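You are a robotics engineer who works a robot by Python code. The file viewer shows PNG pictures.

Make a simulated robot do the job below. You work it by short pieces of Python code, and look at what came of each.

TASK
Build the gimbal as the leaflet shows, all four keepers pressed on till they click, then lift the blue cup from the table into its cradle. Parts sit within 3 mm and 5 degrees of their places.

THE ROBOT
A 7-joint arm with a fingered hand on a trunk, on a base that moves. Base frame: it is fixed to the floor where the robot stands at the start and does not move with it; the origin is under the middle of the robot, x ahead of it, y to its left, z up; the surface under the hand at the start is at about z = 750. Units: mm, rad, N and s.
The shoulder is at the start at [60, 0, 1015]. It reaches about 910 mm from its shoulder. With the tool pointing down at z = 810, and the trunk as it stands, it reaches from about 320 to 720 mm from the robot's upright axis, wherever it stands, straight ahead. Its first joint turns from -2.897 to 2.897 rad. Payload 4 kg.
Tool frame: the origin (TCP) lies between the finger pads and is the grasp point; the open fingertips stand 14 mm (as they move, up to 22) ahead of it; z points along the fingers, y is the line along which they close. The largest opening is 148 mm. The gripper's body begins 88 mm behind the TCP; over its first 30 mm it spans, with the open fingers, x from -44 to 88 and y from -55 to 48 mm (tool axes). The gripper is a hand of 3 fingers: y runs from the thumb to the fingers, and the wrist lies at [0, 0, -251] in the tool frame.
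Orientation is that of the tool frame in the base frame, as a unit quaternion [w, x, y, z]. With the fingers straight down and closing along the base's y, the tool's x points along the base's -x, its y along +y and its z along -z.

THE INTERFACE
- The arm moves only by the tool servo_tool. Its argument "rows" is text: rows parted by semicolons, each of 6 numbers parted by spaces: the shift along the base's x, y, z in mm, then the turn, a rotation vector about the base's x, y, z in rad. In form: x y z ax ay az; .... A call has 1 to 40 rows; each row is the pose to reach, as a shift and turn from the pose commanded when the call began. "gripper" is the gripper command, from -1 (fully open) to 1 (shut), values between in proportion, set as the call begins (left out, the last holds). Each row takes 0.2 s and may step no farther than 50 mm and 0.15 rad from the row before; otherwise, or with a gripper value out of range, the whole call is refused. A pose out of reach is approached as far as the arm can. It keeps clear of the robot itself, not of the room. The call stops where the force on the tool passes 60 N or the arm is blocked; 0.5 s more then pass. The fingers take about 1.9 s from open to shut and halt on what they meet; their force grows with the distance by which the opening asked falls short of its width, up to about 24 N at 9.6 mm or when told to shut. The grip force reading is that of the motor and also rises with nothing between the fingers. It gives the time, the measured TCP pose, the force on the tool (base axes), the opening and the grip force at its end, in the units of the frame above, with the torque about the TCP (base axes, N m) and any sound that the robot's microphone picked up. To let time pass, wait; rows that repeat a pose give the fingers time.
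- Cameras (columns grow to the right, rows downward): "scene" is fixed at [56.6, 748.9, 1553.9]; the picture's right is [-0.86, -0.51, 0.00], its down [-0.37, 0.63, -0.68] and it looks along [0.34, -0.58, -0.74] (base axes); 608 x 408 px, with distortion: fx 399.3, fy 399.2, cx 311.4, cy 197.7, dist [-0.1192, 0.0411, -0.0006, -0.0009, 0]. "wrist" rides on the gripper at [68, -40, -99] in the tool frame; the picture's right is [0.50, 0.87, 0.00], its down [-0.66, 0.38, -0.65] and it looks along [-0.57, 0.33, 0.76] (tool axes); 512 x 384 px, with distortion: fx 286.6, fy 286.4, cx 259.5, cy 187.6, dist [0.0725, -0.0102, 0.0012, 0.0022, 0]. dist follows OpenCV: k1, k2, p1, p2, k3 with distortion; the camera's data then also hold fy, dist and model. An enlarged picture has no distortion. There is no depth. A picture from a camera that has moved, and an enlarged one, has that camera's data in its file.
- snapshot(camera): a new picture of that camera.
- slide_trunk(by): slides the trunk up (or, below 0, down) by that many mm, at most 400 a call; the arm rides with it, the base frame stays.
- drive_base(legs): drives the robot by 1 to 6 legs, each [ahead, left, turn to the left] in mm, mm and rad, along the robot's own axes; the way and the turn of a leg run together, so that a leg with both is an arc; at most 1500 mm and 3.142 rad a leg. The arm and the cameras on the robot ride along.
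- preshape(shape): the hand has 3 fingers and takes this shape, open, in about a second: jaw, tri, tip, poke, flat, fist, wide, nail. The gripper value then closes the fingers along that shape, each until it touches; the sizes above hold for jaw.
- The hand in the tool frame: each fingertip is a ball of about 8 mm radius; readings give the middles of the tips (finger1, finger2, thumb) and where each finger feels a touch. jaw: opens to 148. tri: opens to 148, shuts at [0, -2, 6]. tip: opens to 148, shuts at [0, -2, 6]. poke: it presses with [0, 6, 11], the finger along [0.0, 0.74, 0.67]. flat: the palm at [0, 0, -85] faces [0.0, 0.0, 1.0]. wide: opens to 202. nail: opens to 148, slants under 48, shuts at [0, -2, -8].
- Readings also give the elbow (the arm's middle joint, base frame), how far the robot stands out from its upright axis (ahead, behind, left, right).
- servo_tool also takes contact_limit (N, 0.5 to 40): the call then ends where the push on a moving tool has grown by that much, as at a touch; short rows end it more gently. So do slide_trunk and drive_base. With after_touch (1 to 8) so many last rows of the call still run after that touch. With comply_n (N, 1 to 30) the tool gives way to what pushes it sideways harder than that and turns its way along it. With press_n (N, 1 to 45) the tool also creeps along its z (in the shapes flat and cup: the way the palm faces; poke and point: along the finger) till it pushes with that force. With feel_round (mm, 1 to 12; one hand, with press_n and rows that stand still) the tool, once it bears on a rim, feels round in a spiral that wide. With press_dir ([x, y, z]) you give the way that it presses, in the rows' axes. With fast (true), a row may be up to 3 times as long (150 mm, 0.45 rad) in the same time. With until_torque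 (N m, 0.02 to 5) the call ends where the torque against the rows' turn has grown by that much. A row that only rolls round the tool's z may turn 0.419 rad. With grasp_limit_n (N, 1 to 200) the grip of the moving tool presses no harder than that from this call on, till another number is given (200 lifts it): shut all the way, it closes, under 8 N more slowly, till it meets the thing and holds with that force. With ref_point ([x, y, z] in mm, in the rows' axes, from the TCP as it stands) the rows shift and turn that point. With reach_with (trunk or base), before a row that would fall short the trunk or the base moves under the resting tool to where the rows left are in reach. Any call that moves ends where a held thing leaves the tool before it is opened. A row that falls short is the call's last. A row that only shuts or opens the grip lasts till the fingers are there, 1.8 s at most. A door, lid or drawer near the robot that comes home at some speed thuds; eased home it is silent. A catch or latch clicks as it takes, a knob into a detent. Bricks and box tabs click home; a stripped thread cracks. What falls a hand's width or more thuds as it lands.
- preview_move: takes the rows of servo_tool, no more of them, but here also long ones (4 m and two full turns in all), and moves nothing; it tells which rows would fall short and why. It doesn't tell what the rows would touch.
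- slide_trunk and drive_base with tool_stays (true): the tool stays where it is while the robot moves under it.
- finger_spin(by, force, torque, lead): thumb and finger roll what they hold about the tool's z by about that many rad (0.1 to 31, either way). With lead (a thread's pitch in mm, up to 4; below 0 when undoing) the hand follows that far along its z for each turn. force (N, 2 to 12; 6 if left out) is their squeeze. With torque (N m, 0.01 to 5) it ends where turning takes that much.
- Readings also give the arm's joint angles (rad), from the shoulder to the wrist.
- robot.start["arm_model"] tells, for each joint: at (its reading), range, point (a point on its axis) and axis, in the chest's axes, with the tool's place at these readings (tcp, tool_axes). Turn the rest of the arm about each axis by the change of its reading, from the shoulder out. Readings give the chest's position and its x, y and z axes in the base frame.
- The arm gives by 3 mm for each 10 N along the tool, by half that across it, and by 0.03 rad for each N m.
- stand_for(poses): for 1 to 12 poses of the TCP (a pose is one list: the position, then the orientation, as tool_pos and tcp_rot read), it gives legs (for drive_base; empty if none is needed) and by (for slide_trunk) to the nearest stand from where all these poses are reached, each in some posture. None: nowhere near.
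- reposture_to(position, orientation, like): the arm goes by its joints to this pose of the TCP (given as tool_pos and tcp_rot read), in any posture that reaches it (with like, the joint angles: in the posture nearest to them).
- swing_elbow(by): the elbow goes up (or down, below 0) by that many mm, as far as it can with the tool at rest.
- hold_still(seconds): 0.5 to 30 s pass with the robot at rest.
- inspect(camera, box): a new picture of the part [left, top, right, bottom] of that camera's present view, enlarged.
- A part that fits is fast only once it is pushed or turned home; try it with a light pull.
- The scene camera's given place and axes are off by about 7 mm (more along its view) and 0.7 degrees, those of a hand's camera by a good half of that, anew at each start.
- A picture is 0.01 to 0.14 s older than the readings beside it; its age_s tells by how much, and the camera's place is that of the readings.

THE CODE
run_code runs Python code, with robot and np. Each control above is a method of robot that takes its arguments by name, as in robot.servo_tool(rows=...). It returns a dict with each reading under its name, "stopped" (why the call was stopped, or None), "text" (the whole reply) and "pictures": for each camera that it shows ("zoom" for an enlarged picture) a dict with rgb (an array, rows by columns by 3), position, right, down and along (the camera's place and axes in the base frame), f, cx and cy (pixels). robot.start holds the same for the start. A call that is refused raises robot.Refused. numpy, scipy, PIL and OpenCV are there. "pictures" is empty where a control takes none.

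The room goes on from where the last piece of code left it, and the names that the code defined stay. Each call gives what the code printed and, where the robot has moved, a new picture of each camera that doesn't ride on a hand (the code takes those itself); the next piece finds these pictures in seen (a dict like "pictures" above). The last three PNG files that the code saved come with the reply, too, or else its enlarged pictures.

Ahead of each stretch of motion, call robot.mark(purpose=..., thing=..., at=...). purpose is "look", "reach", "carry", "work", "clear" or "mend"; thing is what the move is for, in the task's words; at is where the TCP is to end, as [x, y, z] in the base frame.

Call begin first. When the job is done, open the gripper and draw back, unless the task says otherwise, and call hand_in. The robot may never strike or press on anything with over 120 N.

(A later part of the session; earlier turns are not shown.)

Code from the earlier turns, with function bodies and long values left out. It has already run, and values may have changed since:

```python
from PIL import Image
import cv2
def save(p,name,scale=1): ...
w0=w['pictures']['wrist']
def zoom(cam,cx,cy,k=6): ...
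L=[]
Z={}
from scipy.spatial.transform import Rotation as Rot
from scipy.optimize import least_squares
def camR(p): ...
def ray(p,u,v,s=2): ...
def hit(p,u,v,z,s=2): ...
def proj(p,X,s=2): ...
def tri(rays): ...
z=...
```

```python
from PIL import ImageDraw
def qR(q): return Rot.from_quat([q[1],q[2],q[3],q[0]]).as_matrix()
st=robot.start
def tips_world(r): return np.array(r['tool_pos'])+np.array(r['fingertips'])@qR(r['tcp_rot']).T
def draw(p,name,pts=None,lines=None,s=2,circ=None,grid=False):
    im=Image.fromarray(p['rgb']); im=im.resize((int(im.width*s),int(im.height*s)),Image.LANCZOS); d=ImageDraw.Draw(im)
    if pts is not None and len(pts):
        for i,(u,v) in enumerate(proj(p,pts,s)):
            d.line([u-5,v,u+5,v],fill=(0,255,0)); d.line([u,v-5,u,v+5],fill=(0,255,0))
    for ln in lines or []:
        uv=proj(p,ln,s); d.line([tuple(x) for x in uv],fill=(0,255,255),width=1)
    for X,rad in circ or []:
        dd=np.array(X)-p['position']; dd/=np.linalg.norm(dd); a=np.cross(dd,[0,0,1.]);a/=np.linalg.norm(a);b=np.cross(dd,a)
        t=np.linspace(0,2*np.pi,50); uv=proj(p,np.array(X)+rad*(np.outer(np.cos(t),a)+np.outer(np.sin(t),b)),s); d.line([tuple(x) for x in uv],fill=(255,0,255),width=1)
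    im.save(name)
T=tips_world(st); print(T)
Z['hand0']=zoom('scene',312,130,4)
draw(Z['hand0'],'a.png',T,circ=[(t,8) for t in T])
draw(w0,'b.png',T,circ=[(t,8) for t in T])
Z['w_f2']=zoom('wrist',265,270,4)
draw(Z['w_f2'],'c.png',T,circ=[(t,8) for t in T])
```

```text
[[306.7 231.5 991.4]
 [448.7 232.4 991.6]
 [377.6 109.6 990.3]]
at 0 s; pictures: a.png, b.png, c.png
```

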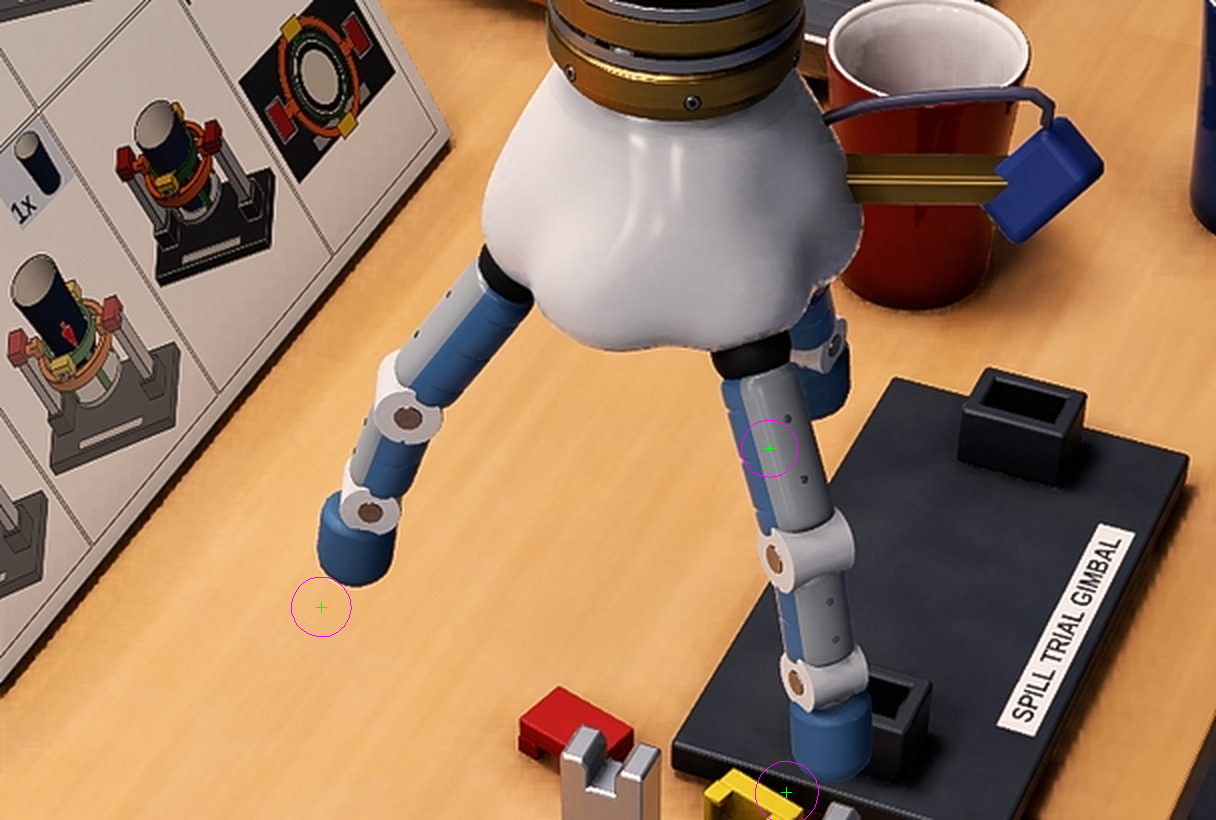

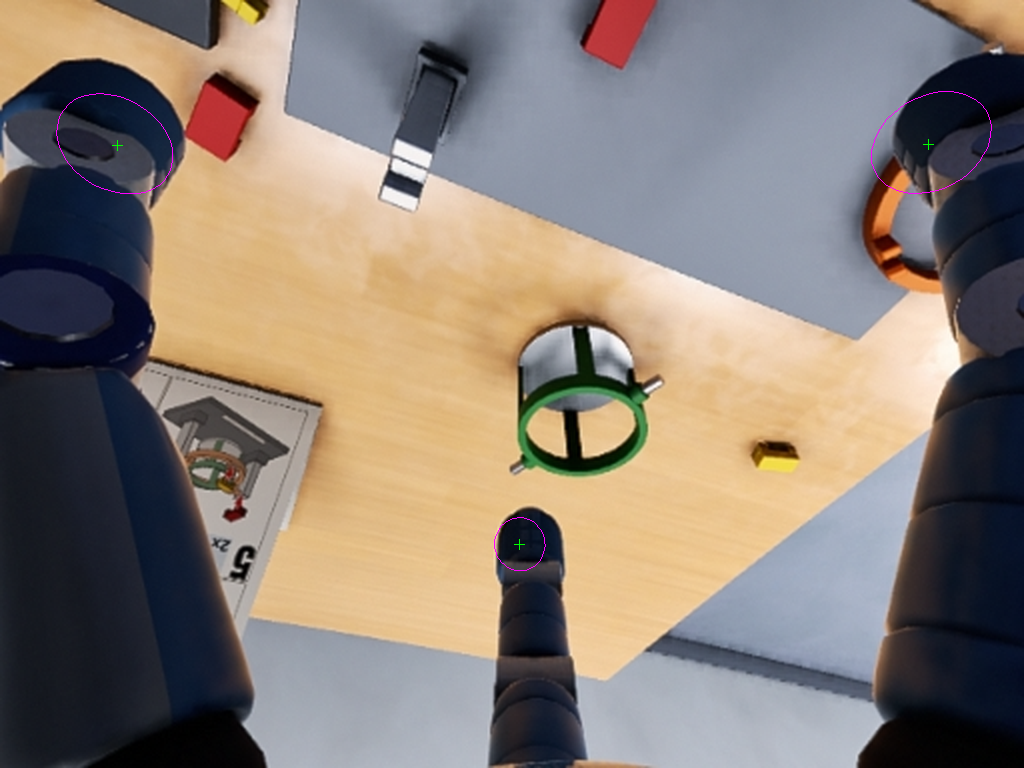

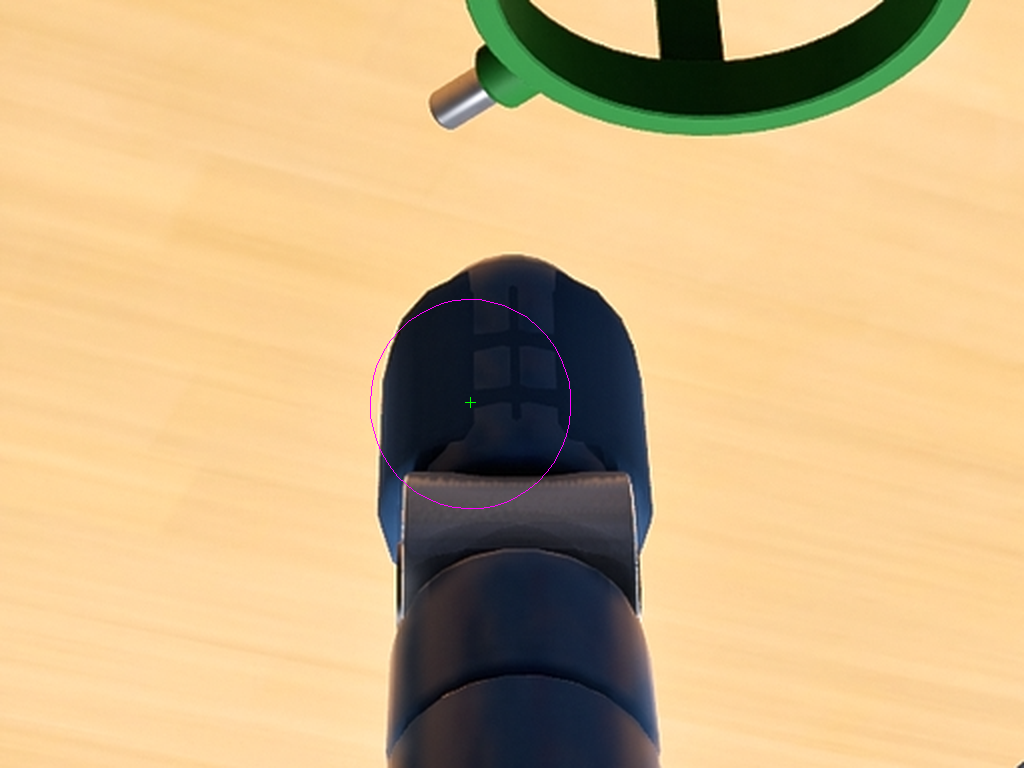

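```python
CAL=dict(scene=np.zeros(6),wrist=np.zeros(6))
def kind(p): return 'scene' if np.linalg.norm(np.array(p['position'])-[56.6,748.9,1553.9])<1 else 'wrist'
def cor(p,c=None,extra=None):
    if c is None: c=CAL[kind(p)]
    if extra is not None: c=c+extra
    R=camR(p); q=dict(p); q['position']=np.array(p['position'],float)+R@c[:3]
    R2=R@Rot.from_rotvec(c[3:]).as_matrix(); q['right'],q['down'],q['along']=R2.T
    return q
OBS=[]  # (pic,u,v,name,sigma_px)
KNOWN={} # name -> (xyz with nan, sigma)
def ob(p,**kw):
    for n,uv in kw.items(): OBS.append((p,uv[0],uv[1],n,uv[2] if len(uv)>2 else 2.0))
def vkey(p): return tuple(np.round(np.r_[p['position'],p['along'],p['right']],3))
def bundle(extra_res=None,verbose=True):
    names=sorted({o[3] for o in OBS}); idx={n:i for i,n in enumerate(names)}
    views=sorted({vkey(o[0]) for o in OBS if kind(o[0])=='wrist'}); vi={k:i for i,k in enumerate(views)}
    X0=[]
    for n in names:
        rs=[ray(cor(o[0]),o[1],o[2]) for o in OBS if o[3]==n]
        if n in KNOWN and not np.any(np.isnan(KNOWN[n][0])): X0.append(KNOWN[n][0])
        elif n in KNOWN: o,d=rs[0]; X0.append(o+d*(KNOWN[n][0][2]-o[2])/d[2])
        elif len({tuple(np.round(r[0])) for r in rs})>1: X0.append(tri(rs)[0])
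        else: o,d=rs[0]; X0.append(o+d*(780-o[2])/d[2])
    X0=np.array(X0,float); nv=len(views)
    groups={}
    for o in OBS: groups.setdefault(id(o[0]),[]).append(o)
    def res(x,show=False):
        cs,cw=x[:6],x[6:12]; V=x[12:12+6*nv].reshape(-1,6); X=x[12+6*nv:].reshape(-1,3)
        out=[cs/np.array([6,6,10,.012,.012,.012]),cw/np.array([3,3,5,.007,.007,.007]),(V/np.array([.3,.3,.3,.001,.001,.001])).ravel()]
        for g in groups.values():
            p=g[0][0]; q=cor(p,cs) if kind(p)=='scene' else cor(p,cw,V[vi[vkey(p)]])
            uv=proj(q,X[[idx[o[3]] for o in g]]); e=(uv-np.array([[o[1],o[2]] for o in g]))/np.array([[o[4]] for o in g])
            out.append(e.ravel())
            if show:
                for o,ee in zip(g,e):
                    if np.abs(ee).max()>1.8: print('  big',kind(p),o[3],ee*o[4])
        for n,(k,s) in KNOWN.items():
            if n in idx: m=~np.isnan(k); out.append(((X[idx[n]]-k)/s)[m])
        out.append(((X-X0)/300).ravel())
        if extra_res: out.append(extra_res({n:X[idx[n]] for n in names}))
        return np.concatenate(out)
    x0=np.r_[CAL['scene'],CAL['wrist'],np.zeros(6*nv),X0.ravel()]
    xs=np.r_[[1,1,1,.002,.002,.002]*(2+nv),np.ones(X0.size)]
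    s=least_squares(res,x0,x_scale=xs,loss='soft_l1',f_scale=2.0); x=s.x
    CAL['scene'],CAL['wrist']=x[:6],x[6:12]
    P={n:x[12+6*nv:].reshape(-1,3)[idx[n]] for n in names}
    if verbose:
        res(x,True); sd=np.sqrt(np.diag(np.linalg.pinv(s.jac.T@s.jac)))
        print('cost',s.cost,'n',len(s.fun)-len(x))
        print('scene',x[:3],x[3:6]*57.3,'sd',sd[:3],sd[3:6]*57.3); print('wrist',x[6:9],x[9:12]*57.3,'sd',sd[6:9],sd[9:12]*57.3)
    return P
nan=np.nan
ob(Z['ring'],matA=(28,287)); ob(w0,matA=(858,338))
ob(Z['posts'],baseFL=(514,126),red1a=(282,92),red1b=(343,41),red1c=(457,105),hF=(477,527),hF2=(524,445))
ob(Z['w_a'],baseFL=(182,155),red1a=(227,482),red1b=(110,408),red1c=(174,247),hF=(951,219),hF2=(806,157))
ob(Z['cradle'],gp1=(806,519,4),gp2=(428,141,4)); ob(w0,gp1=(661,380),gp2=(513,471))
ob(Z['r2'],red2a=(514,447),red2b=(557,371)); ob(w0,red2a=(622,69),red2b=(583,49))
ob(Z['y2'],y2a=(603,315),y2d=(541,460),y2b=(681,324),y2c=(621,473)); ob(w0,y2a=(756,470),y2d=(792,473),y2b=(762,456),y2c=(800,459))
ob(Z['hand0'],t1=(831,745,5),t2=(355,551,5),t3=(813,384,6)); ob(Z['w_f2'],t2=(514,385,20))
for n,t in zip(['t1','t2','t3'],T): KNOWN[n]=(t,1.0)
ob(Z['leaf'] if 'leaf' in Z else L[2],foot=(680,822,3)) if False else None
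KNOWN['matA']=(np.array([nan,nan,753.]),2.0)
P=bundle()
for n in P: print(n,P[n])
```

```text
cost 5.61360996439894 n 78
scene [-2.93  0.33  6.8 ] [-0.94 -0.48 -0.22] sd [4.69 4.68 6.85] [0.32 0.32 0.34]
wrist [-2.2   1.55  2.24] [-0.09 -0.25 -0.05] sd [1.85 1.81 2.05] [0.32 0.33 0.29]
baseFL [454.07  49.04 761.96]
gp1 [480.22 350.82 816.36]
gp2 [607.41 312.93 817.27]
hF [395.74 166.13 769.64]
hF2 [398.92 141.15 770.46]
matA [416.65 491.76 753.46]
red1a [506.9   67.83 762.84]
red1b [503.09  46.42 763.74]
red1c [468.72  51.24 763.67]
red2a [353.93 232.12 772.47]
red2b [356.38 210.28 772.11]
t1 [306.21 231.69 991.01]
t2 [448.81 232.65 991.5 ]
t3 [377.6  109.26 990.69]
y2a [551.7  525.07 763.16]
y2b [538.03 518.34 761.78]
y2c [525.26 547.98 762.26]
y2d [539.64 554.08 763.41]
at 0 s; pictures: none, as the robot has not moved
```

```python
def H(p,u,v,z): return hit(cor(p),u,v,z)
def TR(*a): return tri([ray(cor(p),u,v) for p,u,v in a])
print('post top',TR((Z['posts'],350,145),(Z['w_a'],793,625)), TR((Z['posts'],378,100),(Z['w_a'],684,588)))
for n,pts,z in [('base',[(189,668),(524,119),(966,238),(684,815)],762),('base',[(664,104),(813,143),(777,207),(625,168)],790),
  ('posts',[(319,476),(477,527),(524,445),(675,594),(841,645),(884,562)],770),('posts',[(349,470),(469,508),(494,452),(707,586),(834,627),(857,570)],770)]:
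    print(n,z); print(np.array([H(Z[n],u,v,z) for u,v in pts]))
def vz(p,u,v,xy):
    o,d=ray(cor(p),u,v); t=(np.array(xy)-o[:2])@d[:2]/(d[:2]@d[:2]); return o+t*d
a=H(Z['posts'],477,562,753); print('holder foot',a, vz(Z['posts'],477,527,a[:2]))
a=H(Z['base'],191,706,750); print('base foot',a, vz(Z['base'],189,668,a[:2]))
a=H(Z['base'],769,280,762); print('socket foot',a, vz(Z['base'],777,207,a[:2]))
a=H(Z['posts'],469,508,768); print('post foot',a, vz(Z['posts'],470,180,a[:2]))
```

```text
post top (array([426.57, 165.66, 869.09]), [0.07, 0.07]) (array([429.14, 150.89, 868.33]), [0.17, 0.17])
base 762
[[ 454.59   49.21  762.  ]
 [ 482.33 -175.77  762.  ]
 [ 361.43 -190.34  762.  ]
 [ 332.8    32.66  762.  ]]
base 790
[[ 439.28 -166.77  790.  ]
 [ 399.59 -171.8   790.  ]
 [ 396.45 -143.94  790.  ]
 [ 436.2  -138.35  790.  ]]
posts 770
[[432.52 171.37 770.  ]
 [395.65 166.4  770.  ]
 [398.79 140.78 770.  ]
 [350.01 161.06 770.  ]
 [313.25 155.43 770.  ]
 [315.95 130.4  770.  ]]
posts 770
[[427.83 166.55 770.  ]
 [399.87 162.62 770.  ]
 [403.39 145.9  770.  ]
 [345.23 155.63 770.  ]
 [316.79 151.83 770.  ]
 [319.88 135.34 770.  ]]
holder foot [397.84 162.43 753.  ] [397.91 162.47 764.72]
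base foot [453.71  49.47 750.  ] [454.26  49.79 762.65]
socket foot [ 397.94 -149.16  762.  ] [ 398.36 -149.    785.69]
post foot [400.74 161.12 768.  ] [401.07 161.31 868.5 ]
at 0 s; pictures: none, as the robot has not moved
```

```python
from scipy.spatial.transform import Slerp
from scipy.interpolate import CubicSpline, PchipInterpolator
R0=np.diag([-1.,1,-1])
def Rz(d): return Rot.from_euler('z',d,degrees=True).as_matrix()
def down(yaw): return Rz(yaw)@R0
LAST=dict(st); LOG=[]
def pose(): return np.array(LAST['tool_pos'],float),qR(LAST['tcp_rot'])
def gv(gap): return float(np.clip(1-2*gap/148.,-1,1))
def upd(r,full=False):
    global LAST
    LAST=r; LOG.append({k:v for k,v in r.items() if k!='pictures'})
    if full: print(r['text'])
    else:
        p,R=pose(); e=Rot.from_matrix(R@R0.T).as_euler('xyz',degrees=True)
        base={'stopped','text','t','tool_pos','tcp_rot','contact_force','moment','finger_gap','finger_force','shape','fingertips','joint angles','elbow','trunk travel left (down, up)','robot x, y, heading','stands out','chest position','chest axes','pictures'}
        print('t',r['t'],'pos',p,'rpy',e,'F',r['contact_force'],'M',r['moment'],'gap',r['finger_gap'],'grip',r['finger_force'],'stop',r['stopped'],{k:v for k,v in r.items() if k not in base})
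    return r
def rows_for(wps,step=40.,astep=0.12,start=None,ease=True,nmin=2):
    p0,Rs=start if start is not None else pose()
    ps=[p0]+[np.array(w[0],float) for w in wps]; Rl=[Rs]
    for w in wps: Rl.append(w[1] if w[1] is not None else Rl[-1])
    d=[0]
    for i in range(1,len(ps)):
        ang=np.linalg.norm(Rot.from_matrix(Rl[i]@Rl[i-1].T).as_rotvec())
        d.append(d[-1]+max(np.linalg.norm(ps[i]-ps[i-1])/step,ang/astep,1e-3))
    d=np.array(d); f=PchipInterpolator(d,np.array(ps)); sl=Slerp(d,Rot.from_matrix(np.array(Rl)))
    n=max(nmin,int(np.ceil(d[-1]))+(2 if ease else 0))
    while True:
        if ease and n>=4:
            v=np.ones(n); v[0]=0.45; v[-1]=0.3; v[-2]=0.7
            if n>6: v[1]=0.85
        else: v=np.ones(n)
        s=np.cumsum(v)/v.sum()*d[-1]; s[-1]=d[-1]
        Pp=f(s); Rr=sl(np.clip(s,0,d[-1]))
        dp=np.linalg.norm(np.diff(np.vstack([p0,Pp]),axis=0),axis=1).max()
        RR=[Rs]+list(Rr.as_matrix()); da=max(np.linalg.norm(Rot.from_matrix(RR[i+1]@RR[i].T).as_rotvec()) for i in range(n))
        if dp<=min(48,step*1.2) and da<=0.142: break
        n+=1
    rv=np.array([Rot.from_matrix(R@Rs.T).as_rotvec() for R in RR[1:]])
    return np.c_[Pp-p0,rv]
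def txt(rows): return '; '.join(' '.join(f'{x:.2f}' if i<3 else f'{x:.5f}' for i,x in enumerate(r)) for r in rows)
def go(wps,gap=None,step=40.,astep=0.12,ease=True,nmin=2,hold=0,full=False,**kw):
    rows=rows_for(wps,step,astep,ease=ease,nmin=nmin)
    if hold: rows=np.vstack([rows]+[rows[-1:]]*hold)
    if gap is not None: kw['gripper']=gv(gap)
    return upd(robot.servo_tool(rows=txt(rows),**kw),full)
def prev(wps,**k): 
    r=robot.preview_move(rows=txt(rows_for(wps,**k))); print(r['text']); return r
def wrist(): return robot.snapshot(camera='wrist')['pictures']['wrist']
def look(cam,X,k=6):
    p=wrist() if cam=='wrist' else robot.snapshot(camera='scene')['pictures']['scene']
    u,v=proj(cor(p),X,1)[0]; W,Hh=(608,408) if cam=='scene' else (512,384)
    u=np.clip(u,W/k/2,W-W/k/2); v=np.clip(v,Hh/k/2,Hh-Hh/k/2)
    return zoom(cam,float(u),float(v),k)
hs=np.array([H(Z['posts'],u,v,765) for u,v in [(319,476),(477,527),(524,445),(675,594),(841,645),(884,562)]]); print(hs)
postF=(hs[0]+hs[2])/2; postN=(hs[3]+hs[5])/2; print(postF,postN)
YAW=7.4
tgt=np.r_[postF[:2]+4.7*Rz(YAW)[:2,1],912]
robot.mark(purpose='reach',thing='first post',at=[float(tgt[0]),float(tgt[1]),850.])
r=go([(tgt,down(YAW))],gap=56,step=25,full=True)
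w1=wrist(); save(w1,'w1.png',2)
Z['h1']=look('scene',tgt-[0,0,10],4); T1=tips_world(r); draw(cor(Z['h1']),'a.png',T1,circ=[(t,8) for t in T1])
```

```text
[[434.91 167.67 765.  ]
 [397.8  162.67 765.  ]
 [400.95 136.89 765.  ]
 [351.86 157.3  765.  ]
 [314.87 151.64 765.  ]
 [317.59 126.44 765.  ]]
[417.93 152.28 765.  ] [334.72 141.87 765.  ]
t: 1.7
tool_pos: [417.8, 155.9, 912.2]
tcp_rot: [0.0, -0.063, 0.998, -0.002]
contact_force: [0.0, -0.5, 0.4]
moment: [-0.02, -0.01, -0.03]
finger_gap: 64.7
finger_force: 6.8
shape: jaw
fingertips: [[32.9, 19.7, 5.5], [-32.5, 18.1, 6.3], [-0.2, -43.0, 6.1]]
joint angles: [-0.471, 0.234, -0.066, 2.004, 0.016, 0.908, -1.3]
elbow: [160.7, 49.3, 1332.5]
joints allow a turn about the tool's z of: [5.236, -1.745]
trunk travel left (down, up): [-450.0, 140.0]
robot x, y, heading: [-0.7, 0.2, 0.0]
stands out: [482.0, 285.0, 328.0, 261.0]
chest position: [0.5, -0.6, 1014.9]
chest axes: [[1.0, 0.0, 0.0], [0.0, 1.0, -0.0001], [0.0, 0.0001, 1.0]]
at 2 s; pictures: scene, w1.png, a.png
```

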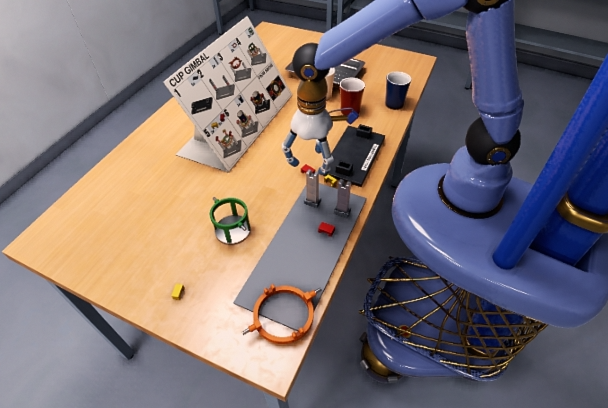

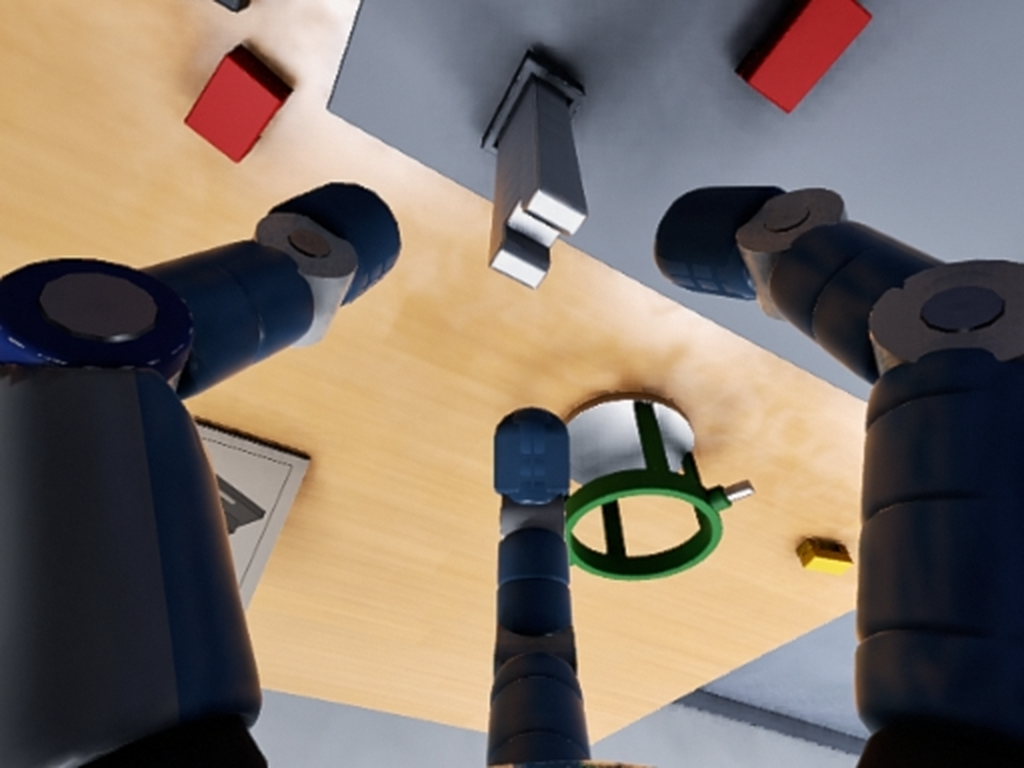

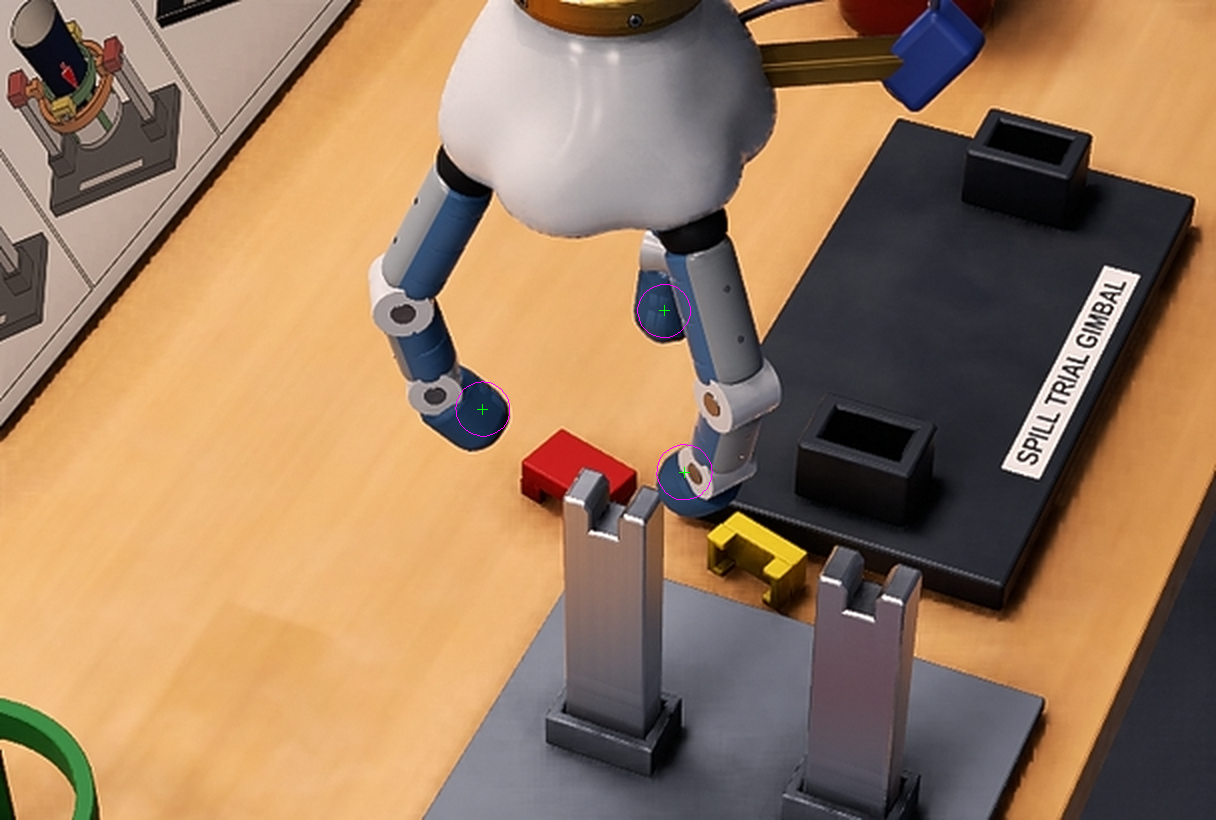

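```python
r=upd(robot.hold_still(seconds=0.5),True)
w1=wrist()
Z['w1_post']=zoom('wrist',268,85,3); save(Z['w1_post'],'a.png',2)
Z['w1_red']=zoom('wrist',135,48,4); save(Z['w1_red'],'b.png',2)
T1=tips_world(r)
Z['h1']=look('scene',np.array(r['tool_pos'])-[0,0,10],6); draw(cor(Z['h1']),'c.png',T1,circ=[(t,8) for t in T1])
```

```text
t: 2.3
tool_pos: [417.6, 156.0, 912.1]
tcp_rot: [0.0, -0.063, 0.998, -0.002]
contact_force: [0.6, 0.1, -0.6]
mean force: [0.46, -0.27, -0.12]
moment: [0.04, -0.01, 0.01]
finger_gap: 56.2
finger_force: 0.0
shape: jaw
fingertips: [[28.8, 16.5, 5.8], [-28.8, 18.0, 6.1], [-0.2, -36.1, 5.9]]
joint angles: [-0.473, 0.232, -0.066, 2.004, 0.014, 0.906, -1.299]
elbow: [160.7, 49.3, 1332.5]
trunk travel left (down, up): [-450.0, 140.0]
robot x, y, heading: [-0.7, 0.2, 0.0]
stands out: [480.0, 285.0, 328.0, 261.0]
chest position: [0.5, -0.6, 1014.9]
chest axes: [[1.0, 0.0, 0.0], [0.0, 1.0, -0.0001], [0.0, 0.0001, 1.0]]
at 2 s; pictures: scene, a.png, b.png, c.png
```

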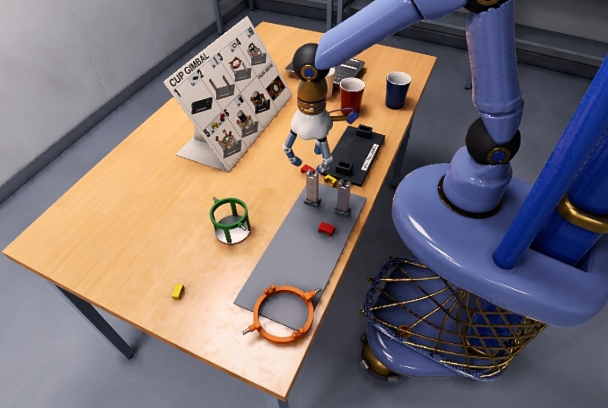

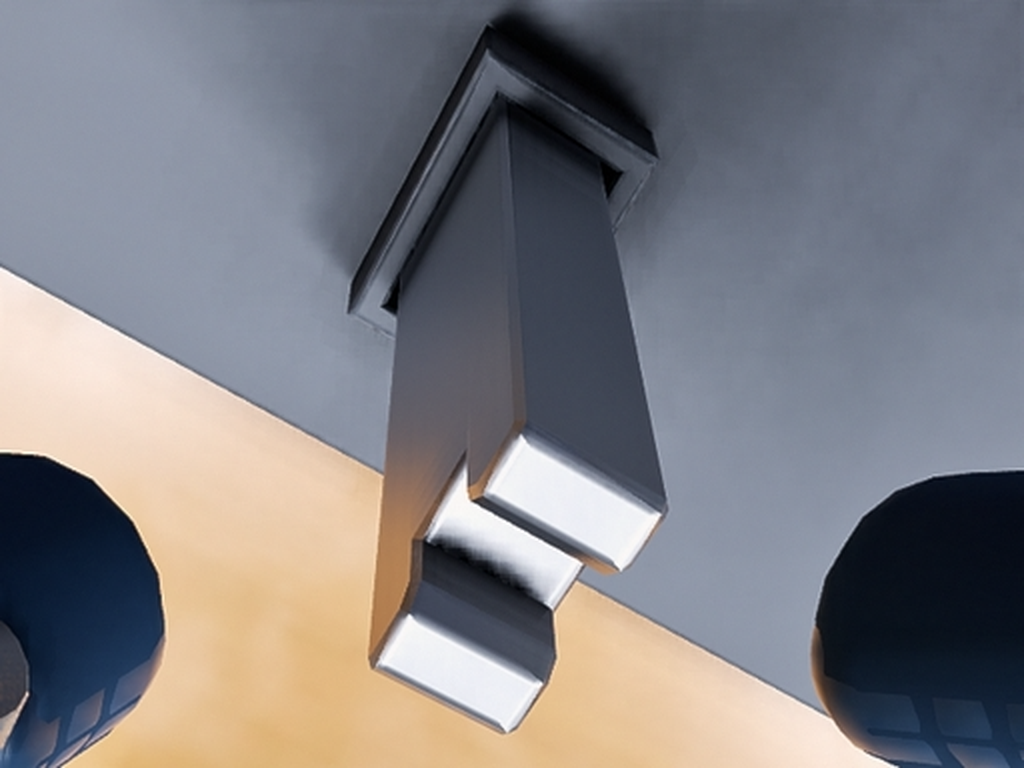

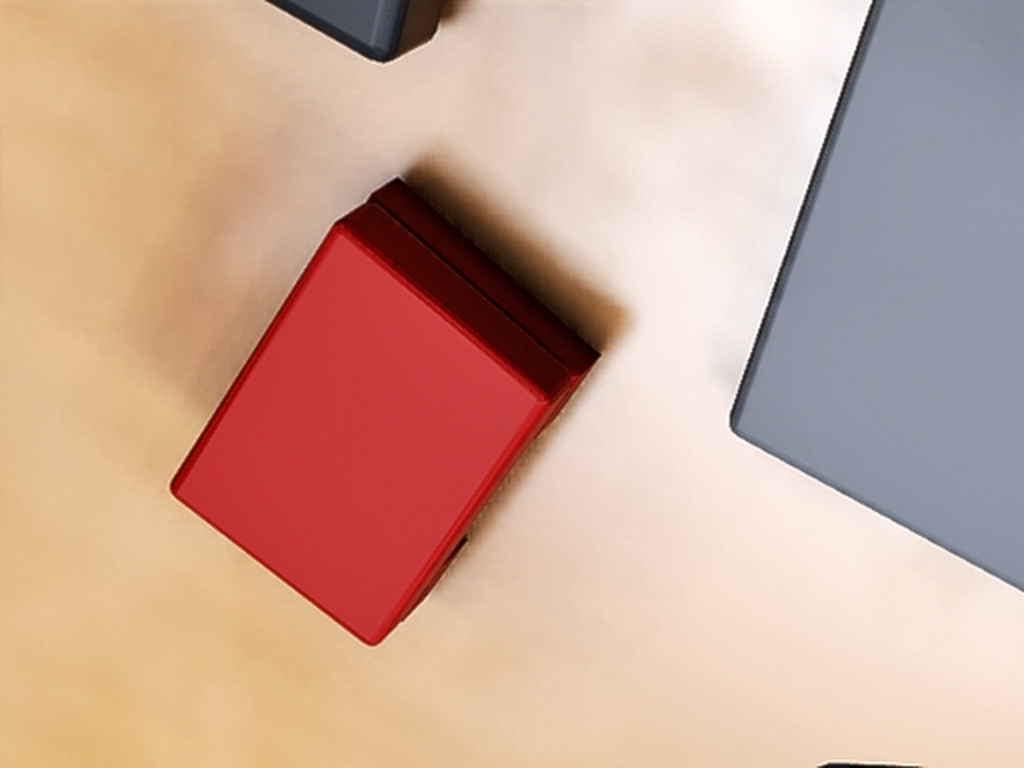

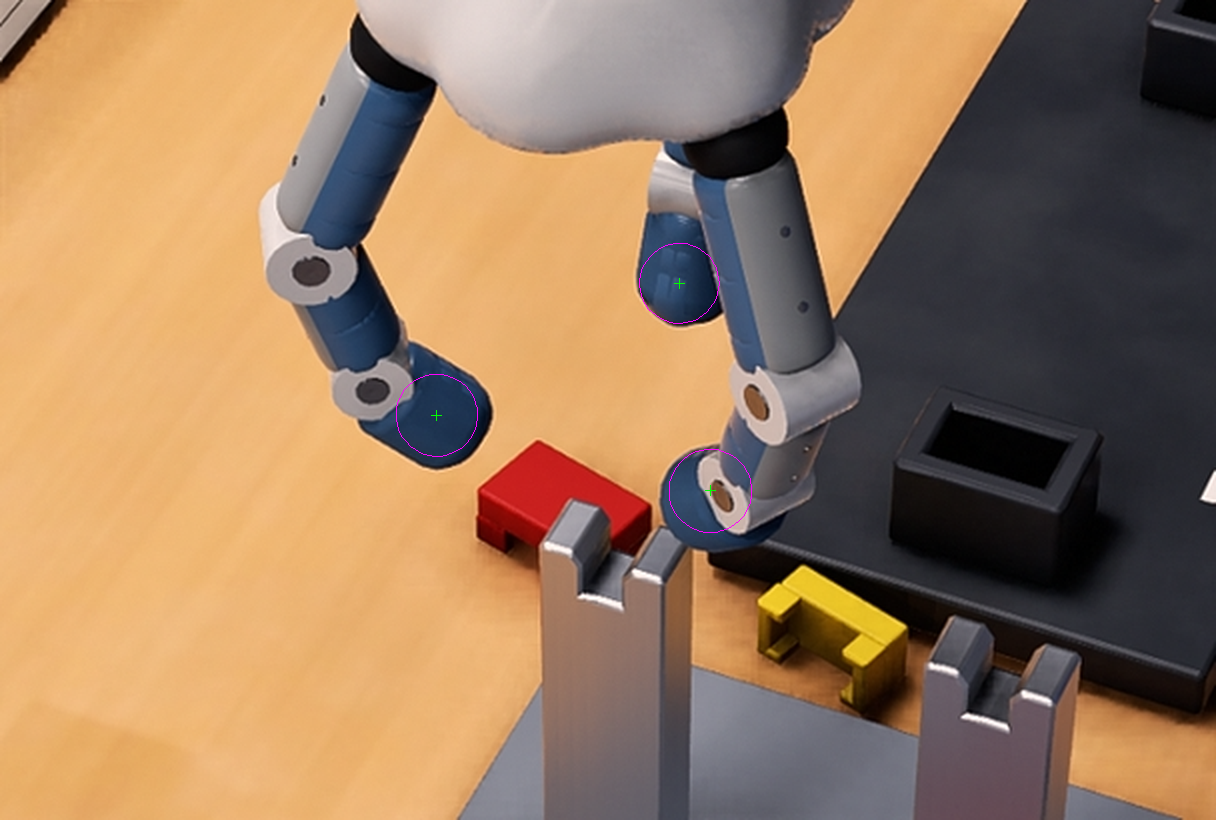

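```python
ob(Z['w1_red'],red1a=(373,646,3),red1b=(170,488,3),red1c=(337,222,3),baseFL=(384,60,4),matB=(733,430,3))
ob(Z['w_a'],matB=(404,333),pt1=(737,412,3),pt2=(843,455,3),pt3=(790,621,3),pt4=(687,584,3))
ob(Z['w1_post'],hF=(657,158,3),hF2=(488,48,3),pt1=(520,437,3),pt2=(658,517,3),pt3=(511,729,3),pt4=(378,664,3))
ob(Z['posts'],pt1=(494,135),pt2=(470,175),pt3=(351,141),pt4=(377,101))
ob(w1,red2a=(788,112),red2b=(737,70),gp1=(750,487),y2a=(802,567),y2d=(844,573),y2b=(810,553),y2c=(853,559))
ob(Z['h1'],u2=(441,416,6),u3=(679,283,6),u1=(712,495,6))
for n,t in zip(['u1','u2','u3'],T1): KNOWN[n]=(t,0.7)
P=bundle()
for n in P: print(n,P[n])
def box(c,yaw,sx,sy,z0,z1):
    R=Rz(yaw); cs=np.array([[-1,-1],[1,-1],[1,1],[-1,1],[-1,-1]])*[sx/2,sy/2]
    xy=np.array(c)[:2]+cs@R[:2,:2].T
    L=[np.c_[xy,np.full(5,z0)],np.c_[xy,np.full(5,z1)]]
    return L+[np.array([L[0][i],L[1][i]]) for i in range(4)]
pc=np.mean([P[f'pt{i}'] for i in (1,2,3,4)],0); print(pc)
for n,f in [('w1_post','a.png'),('posts','b.png')]:
    draw(cor(Z[n]),f,lines=box(pc,YAW,28,16,765,pc[2]))
draw(cor(w1),'c.png',T1,circ=[(t,8) for t in T1]+[(t,10) for t in T1])
```

```text
big wrist red2b [-4.43 -1.81]
  big wrist red2b [0.93 6.6 ]
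cost 20.772127913098124 n 147
scene [-4.52  2.17  3.74] [-0.83 -0.4  -0.24] sd [3.86 4.13 4.97] [0.26 0.24 0.3 ]
wrist [-2.47  1.52  1.71] [-0.16 -0.24 -0.03] sd [1.5  1.2  1.29] [0.24 0.24 0.25]
baseFL [453.58  49.44 763.43]
gp1 [480.83 351.3  816.18]
gp2 [608.25 313.2  817.06]
hF [395.82 165.99 769.71]
hF2 [398.94 140.82 770.39]
matA [416.85 492.71 753.07]
matB [465.46  88.69 759.3 ]
pt1 [403.85 147.77 868.72]
pt2 [401.72 161.38 870.06]
pt3 [426.81 164.71 869.28]
pt4 [429.27 150.84 868.08]
red1a [506.93  67.81 763.71]
red1b [503.42  45.89 763.95]
red1c [468.74  51.11 764.38]
red2a [353.99 232.14 772.18]
red2b [357.24 208.26 768.99]
t1 [306.27 231.74 990.99]
t2 [449.05 232.69 991.56]
t3 [377.65 109.22 990.78]
u1 [386.87 168.8  906.13]
u2 [443.82 177.38 905.93]
u3 [422.43 120.15 906.43]
y2a [552.48 525.94 762.47]
y2b [539.21 518.98 760.32]
y2c [525.93 548.92 761.34]
y2d [539.63 555.31 763.7 ]
[415.41 156.17 869.03]
at 2 s; pictures: a.png, b.png, c.png
```

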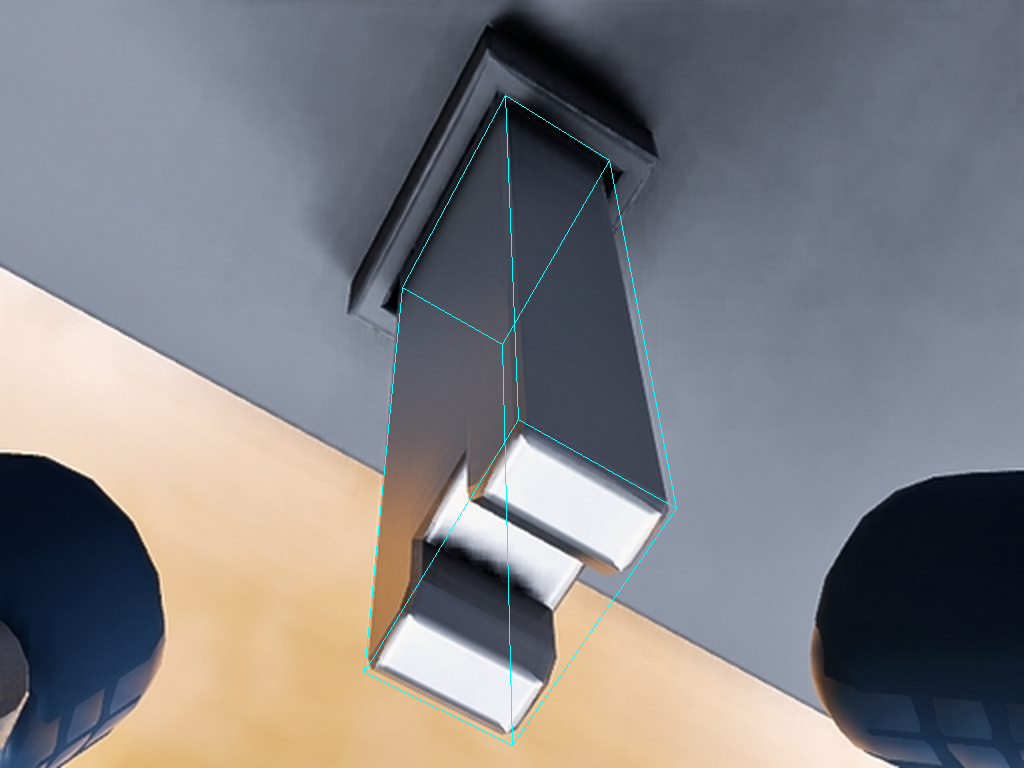

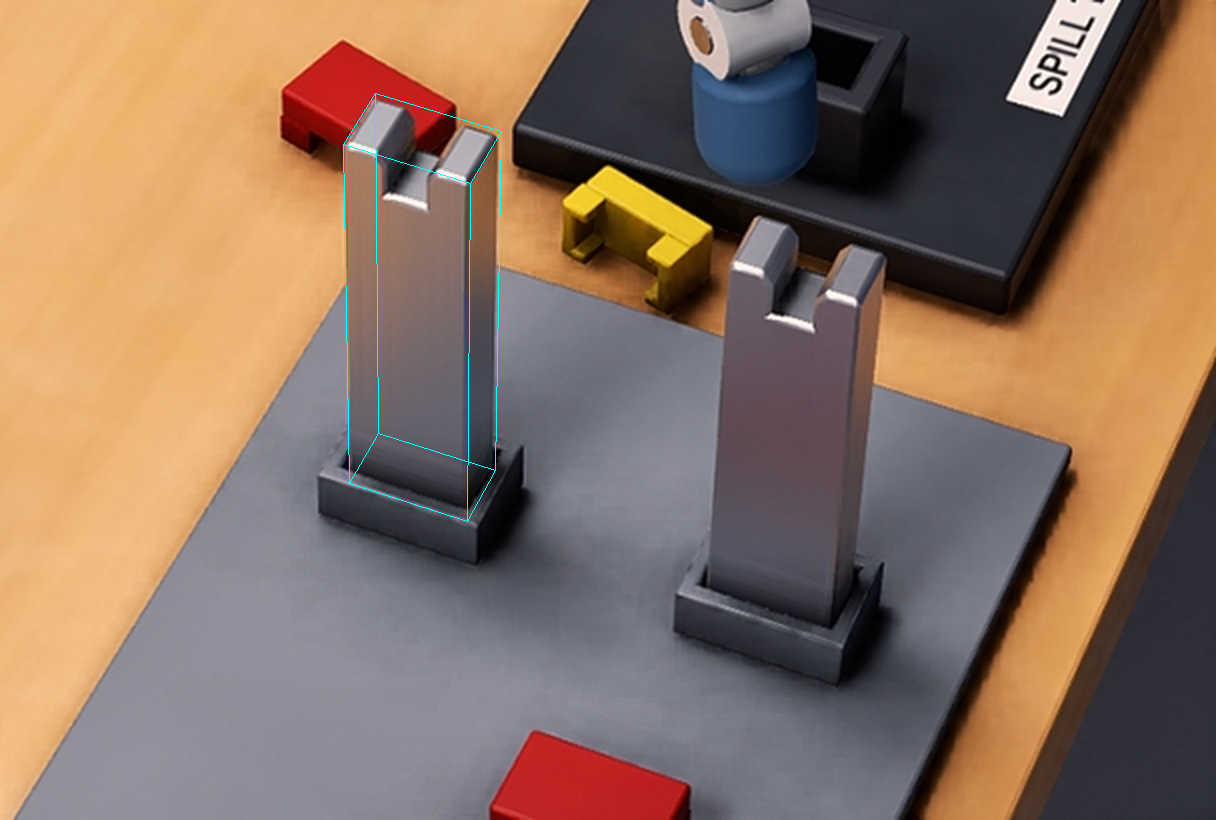

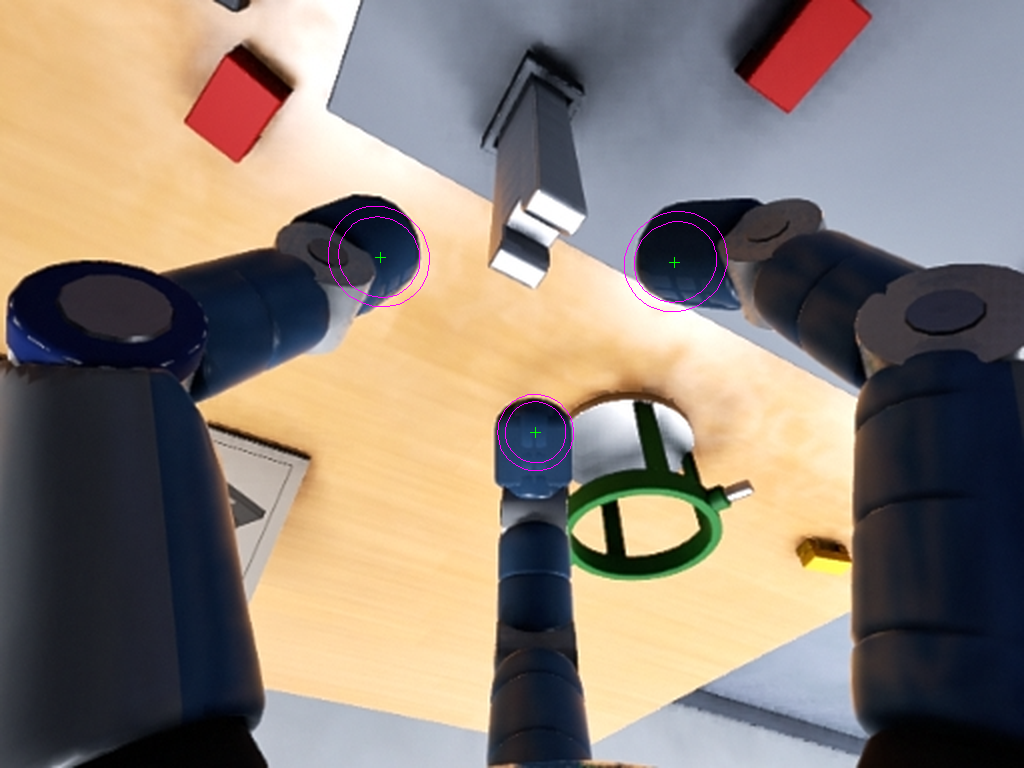

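```python
pF=pc.copy()
g=np.r_[pF[:2]+5.2*Rz(YAW)[:2,1],845]
robot.mark(purpose='reach',thing='first post',at=[float(x) for x in g])
go([(np.r_[g[:2],885],down(YAW)),(g,None)],gap=46,step=22)
r=upd(robot.servo_tool(rows='0 0 0 0 0 0',gripper=1,grasp_limit_n=18),True)
w2=wrist(); save(w2,'a.png',2)
Z['h2']=look('scene',g-[0,0,25],6); save(Z['h2'],'b.png',2)
```

```text
t 3.9 pos [415.3 161.2 844.4] rpy [0.14 0.34 7.68] F [0.1, -0.1, -0.2] M [0.01, 0.02, -0.01] gap 45.3 grip 0.0 stop None {"joints allow a turn about the tool's z of": [5.236, -2.618]}
t: 5.8
tool_pos: [415.2, 161.0, 844.3]
tcp_rot: [-0.002, -0.067, 0.998, 0.001]
contact_force: [-0.1, -0.6, -0.7]
mean force: [-0.04, -0.36, 0.12]
moment: [-0.03, 0.0, -0.03]
finger_gap: 19.0
finger_force: 17.9
shape: jaw
fingertips: [[6.0, 6.8, 1.6], [-6.3, 6.9, 2.3], [-0.2, -19.7, 6.0]]
touch: [[4.0, 2.9, 3.5], [-4.2, 2.9, 3.1], [-0.5, -13.7, 5.7]]
joint angles: [-0.464, 0.36, -0.047, 2.073, 0.03, 0.714, -1.307]
elbow: [196.1, 65.7, 1317.3]
joints allow a turn about the tool's z of: [5.236, -2.618]
trunk travel left (down, up): [-450.0, 140.0]
robot x, y, heading: [-0.7, 0.2, 0.0]
stands out: [472.0, 285.0, 328.0, 261.0]
chest position: [0.6, -0.6, 1014.9]
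chest axes: [[1.0, 0.0, -0.0001], [0.0, 1.0, -0.0001], [0.0001, 0.0001, 1.0]]
at 6 s; pictures: scene, a.png, b.png
```

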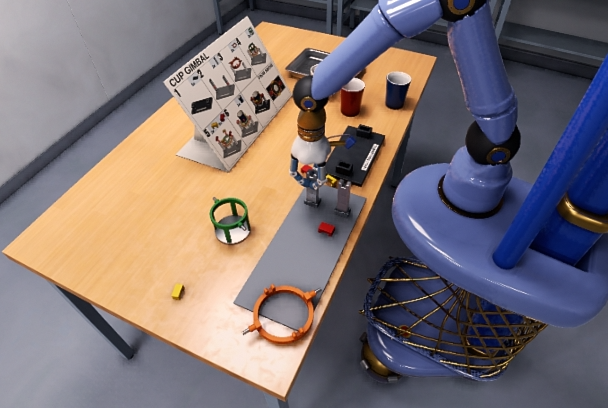

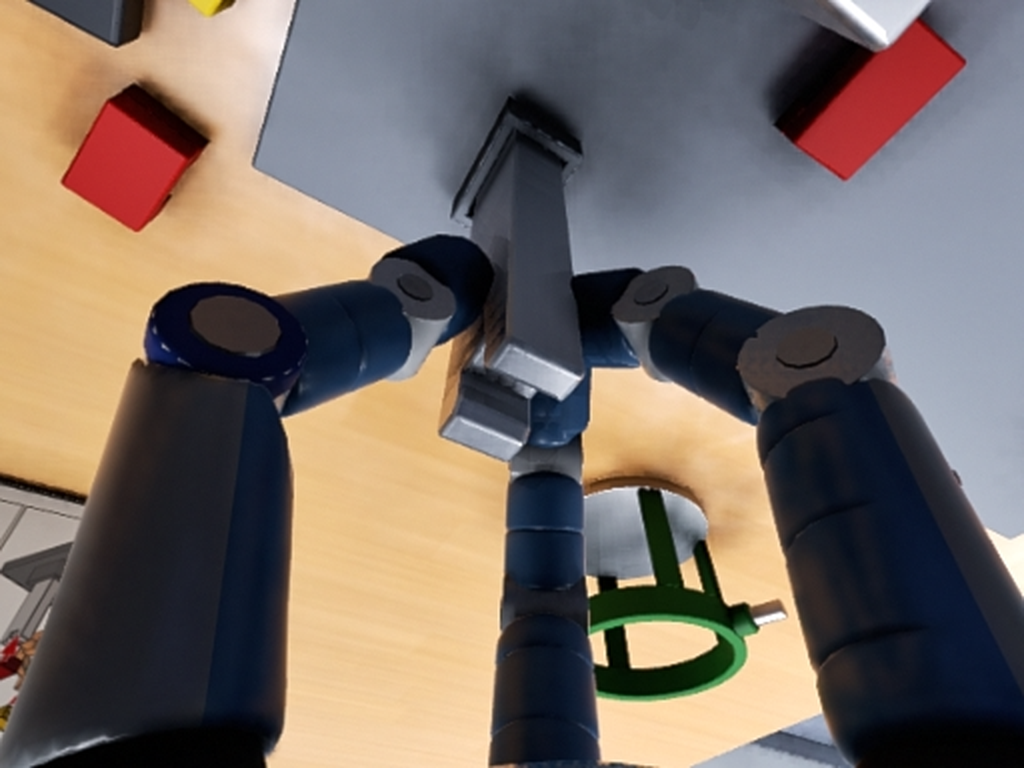

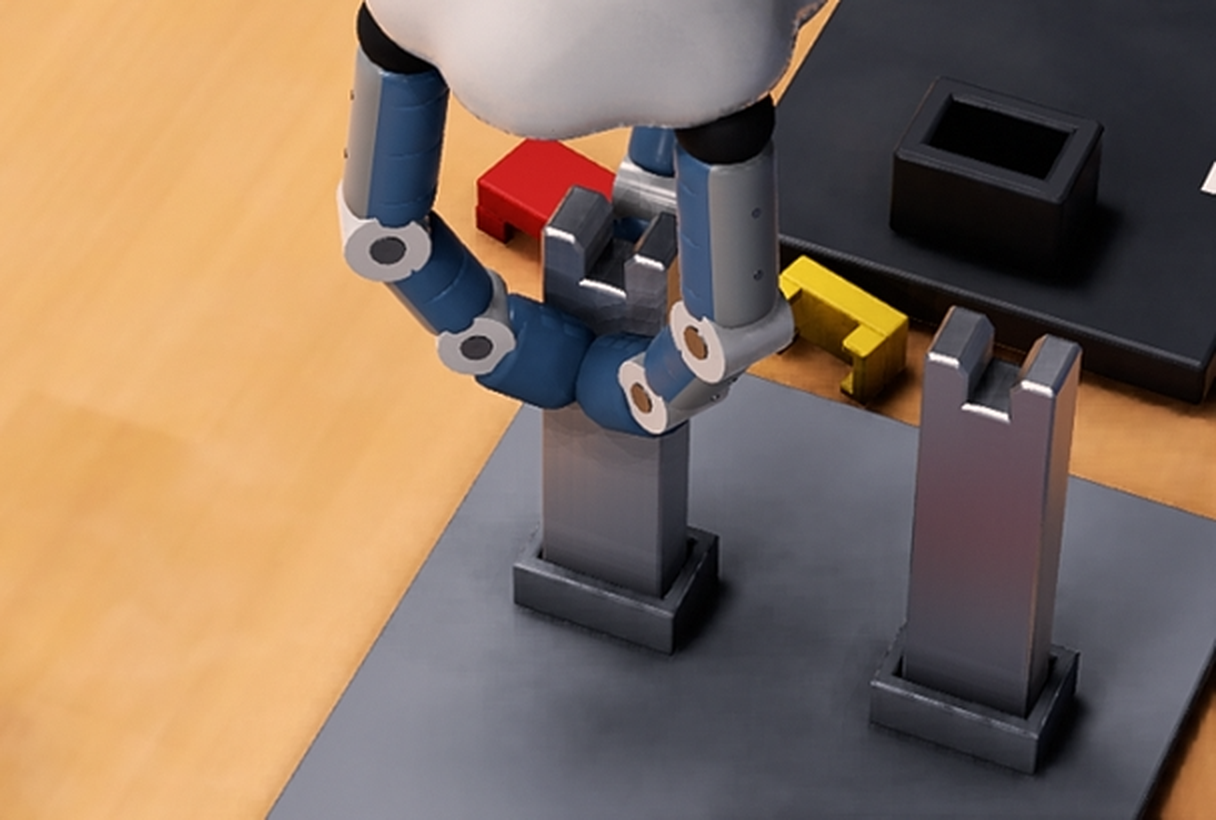

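```python
Z['w2_post']=zoom('wrist',262,85,3); save(Z['w2_post'],'a.png',2)
Z['w2_red']=zoom('wrist',85,64,3); save(Z['w2_red'],'b.png',2)
Z['sock']=zoom('scene',355,150,6); save(Z['sock'],'c.png',2)
```

```text
Traceback (most recent call last):
  File "code14", line 3, in <module>
    Z['w2_red']=zoom('wrist',85,64,3); save(Z['w2_red'],'b.png',2)
                ~~~~^^^^^^^^^^^^^^^^^
  File "code2", line 5, in zoom
    r=robot.inspect(camera=cam,box=[cx-w,cy-h,cx+w,cy+h])
Refused: -0.3333333333333286 is not a number from 0 to 512
at 6 s; pictures: a.png
```

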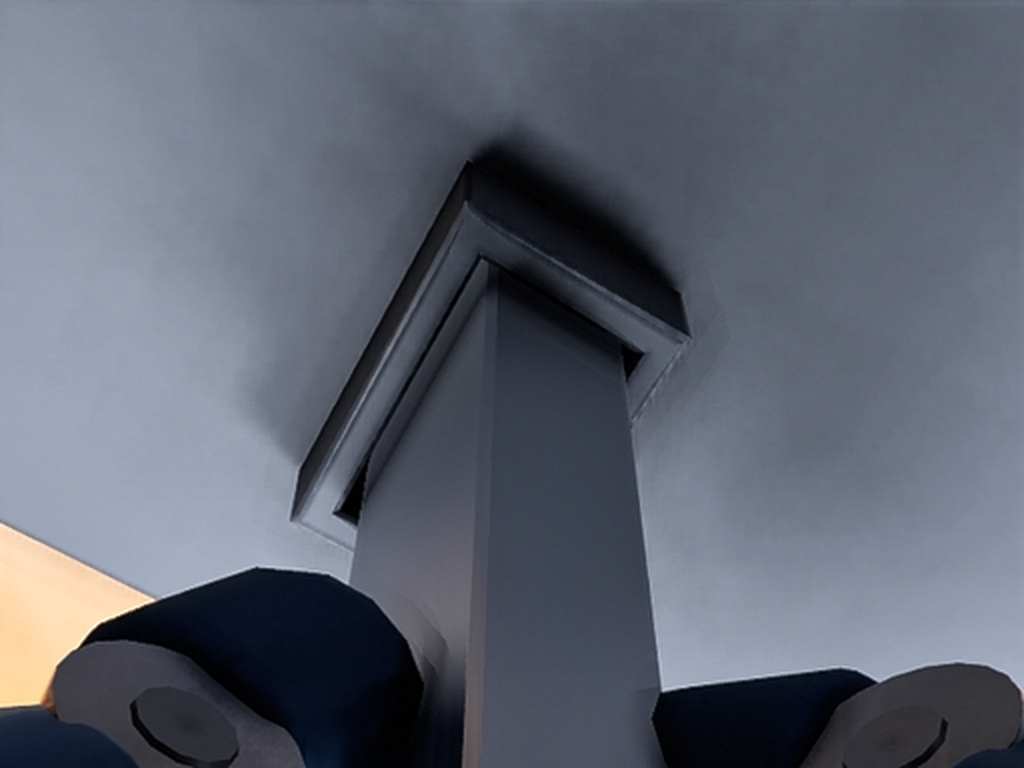

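```python
def zoom(cam,cx,cy,k=6):
    W,Hh=(608,408) if cam=='scene' else (512,384)
    w=W/k/2;h=Hh/k/2
    cx=float(np.clip(cx,w+1e-3,W-w-1e-3)); cy=float(np.clip(cy,h+1e-3,Hh-h-1e-3))
    return robot.inspect(camera=cam,box=[cx-w,cy-h,cx+w,cy+h])['pictures']['zoom']
Z['w2_red']=zoom('wrist',85,64,3); save(Z['w2_red'],'b.png',2)
Z['sock']=zoom('scene',358,152,6)
def gam(p,g=0.55):
    q=dict(p); q['rgb']=(255*(p['rgb']/255.)**g).astype(np.uint8); return q
save(gam(Z['sock']),'c.png',2)
```

```text
at 6 s; pictures: b.png, c.png
```

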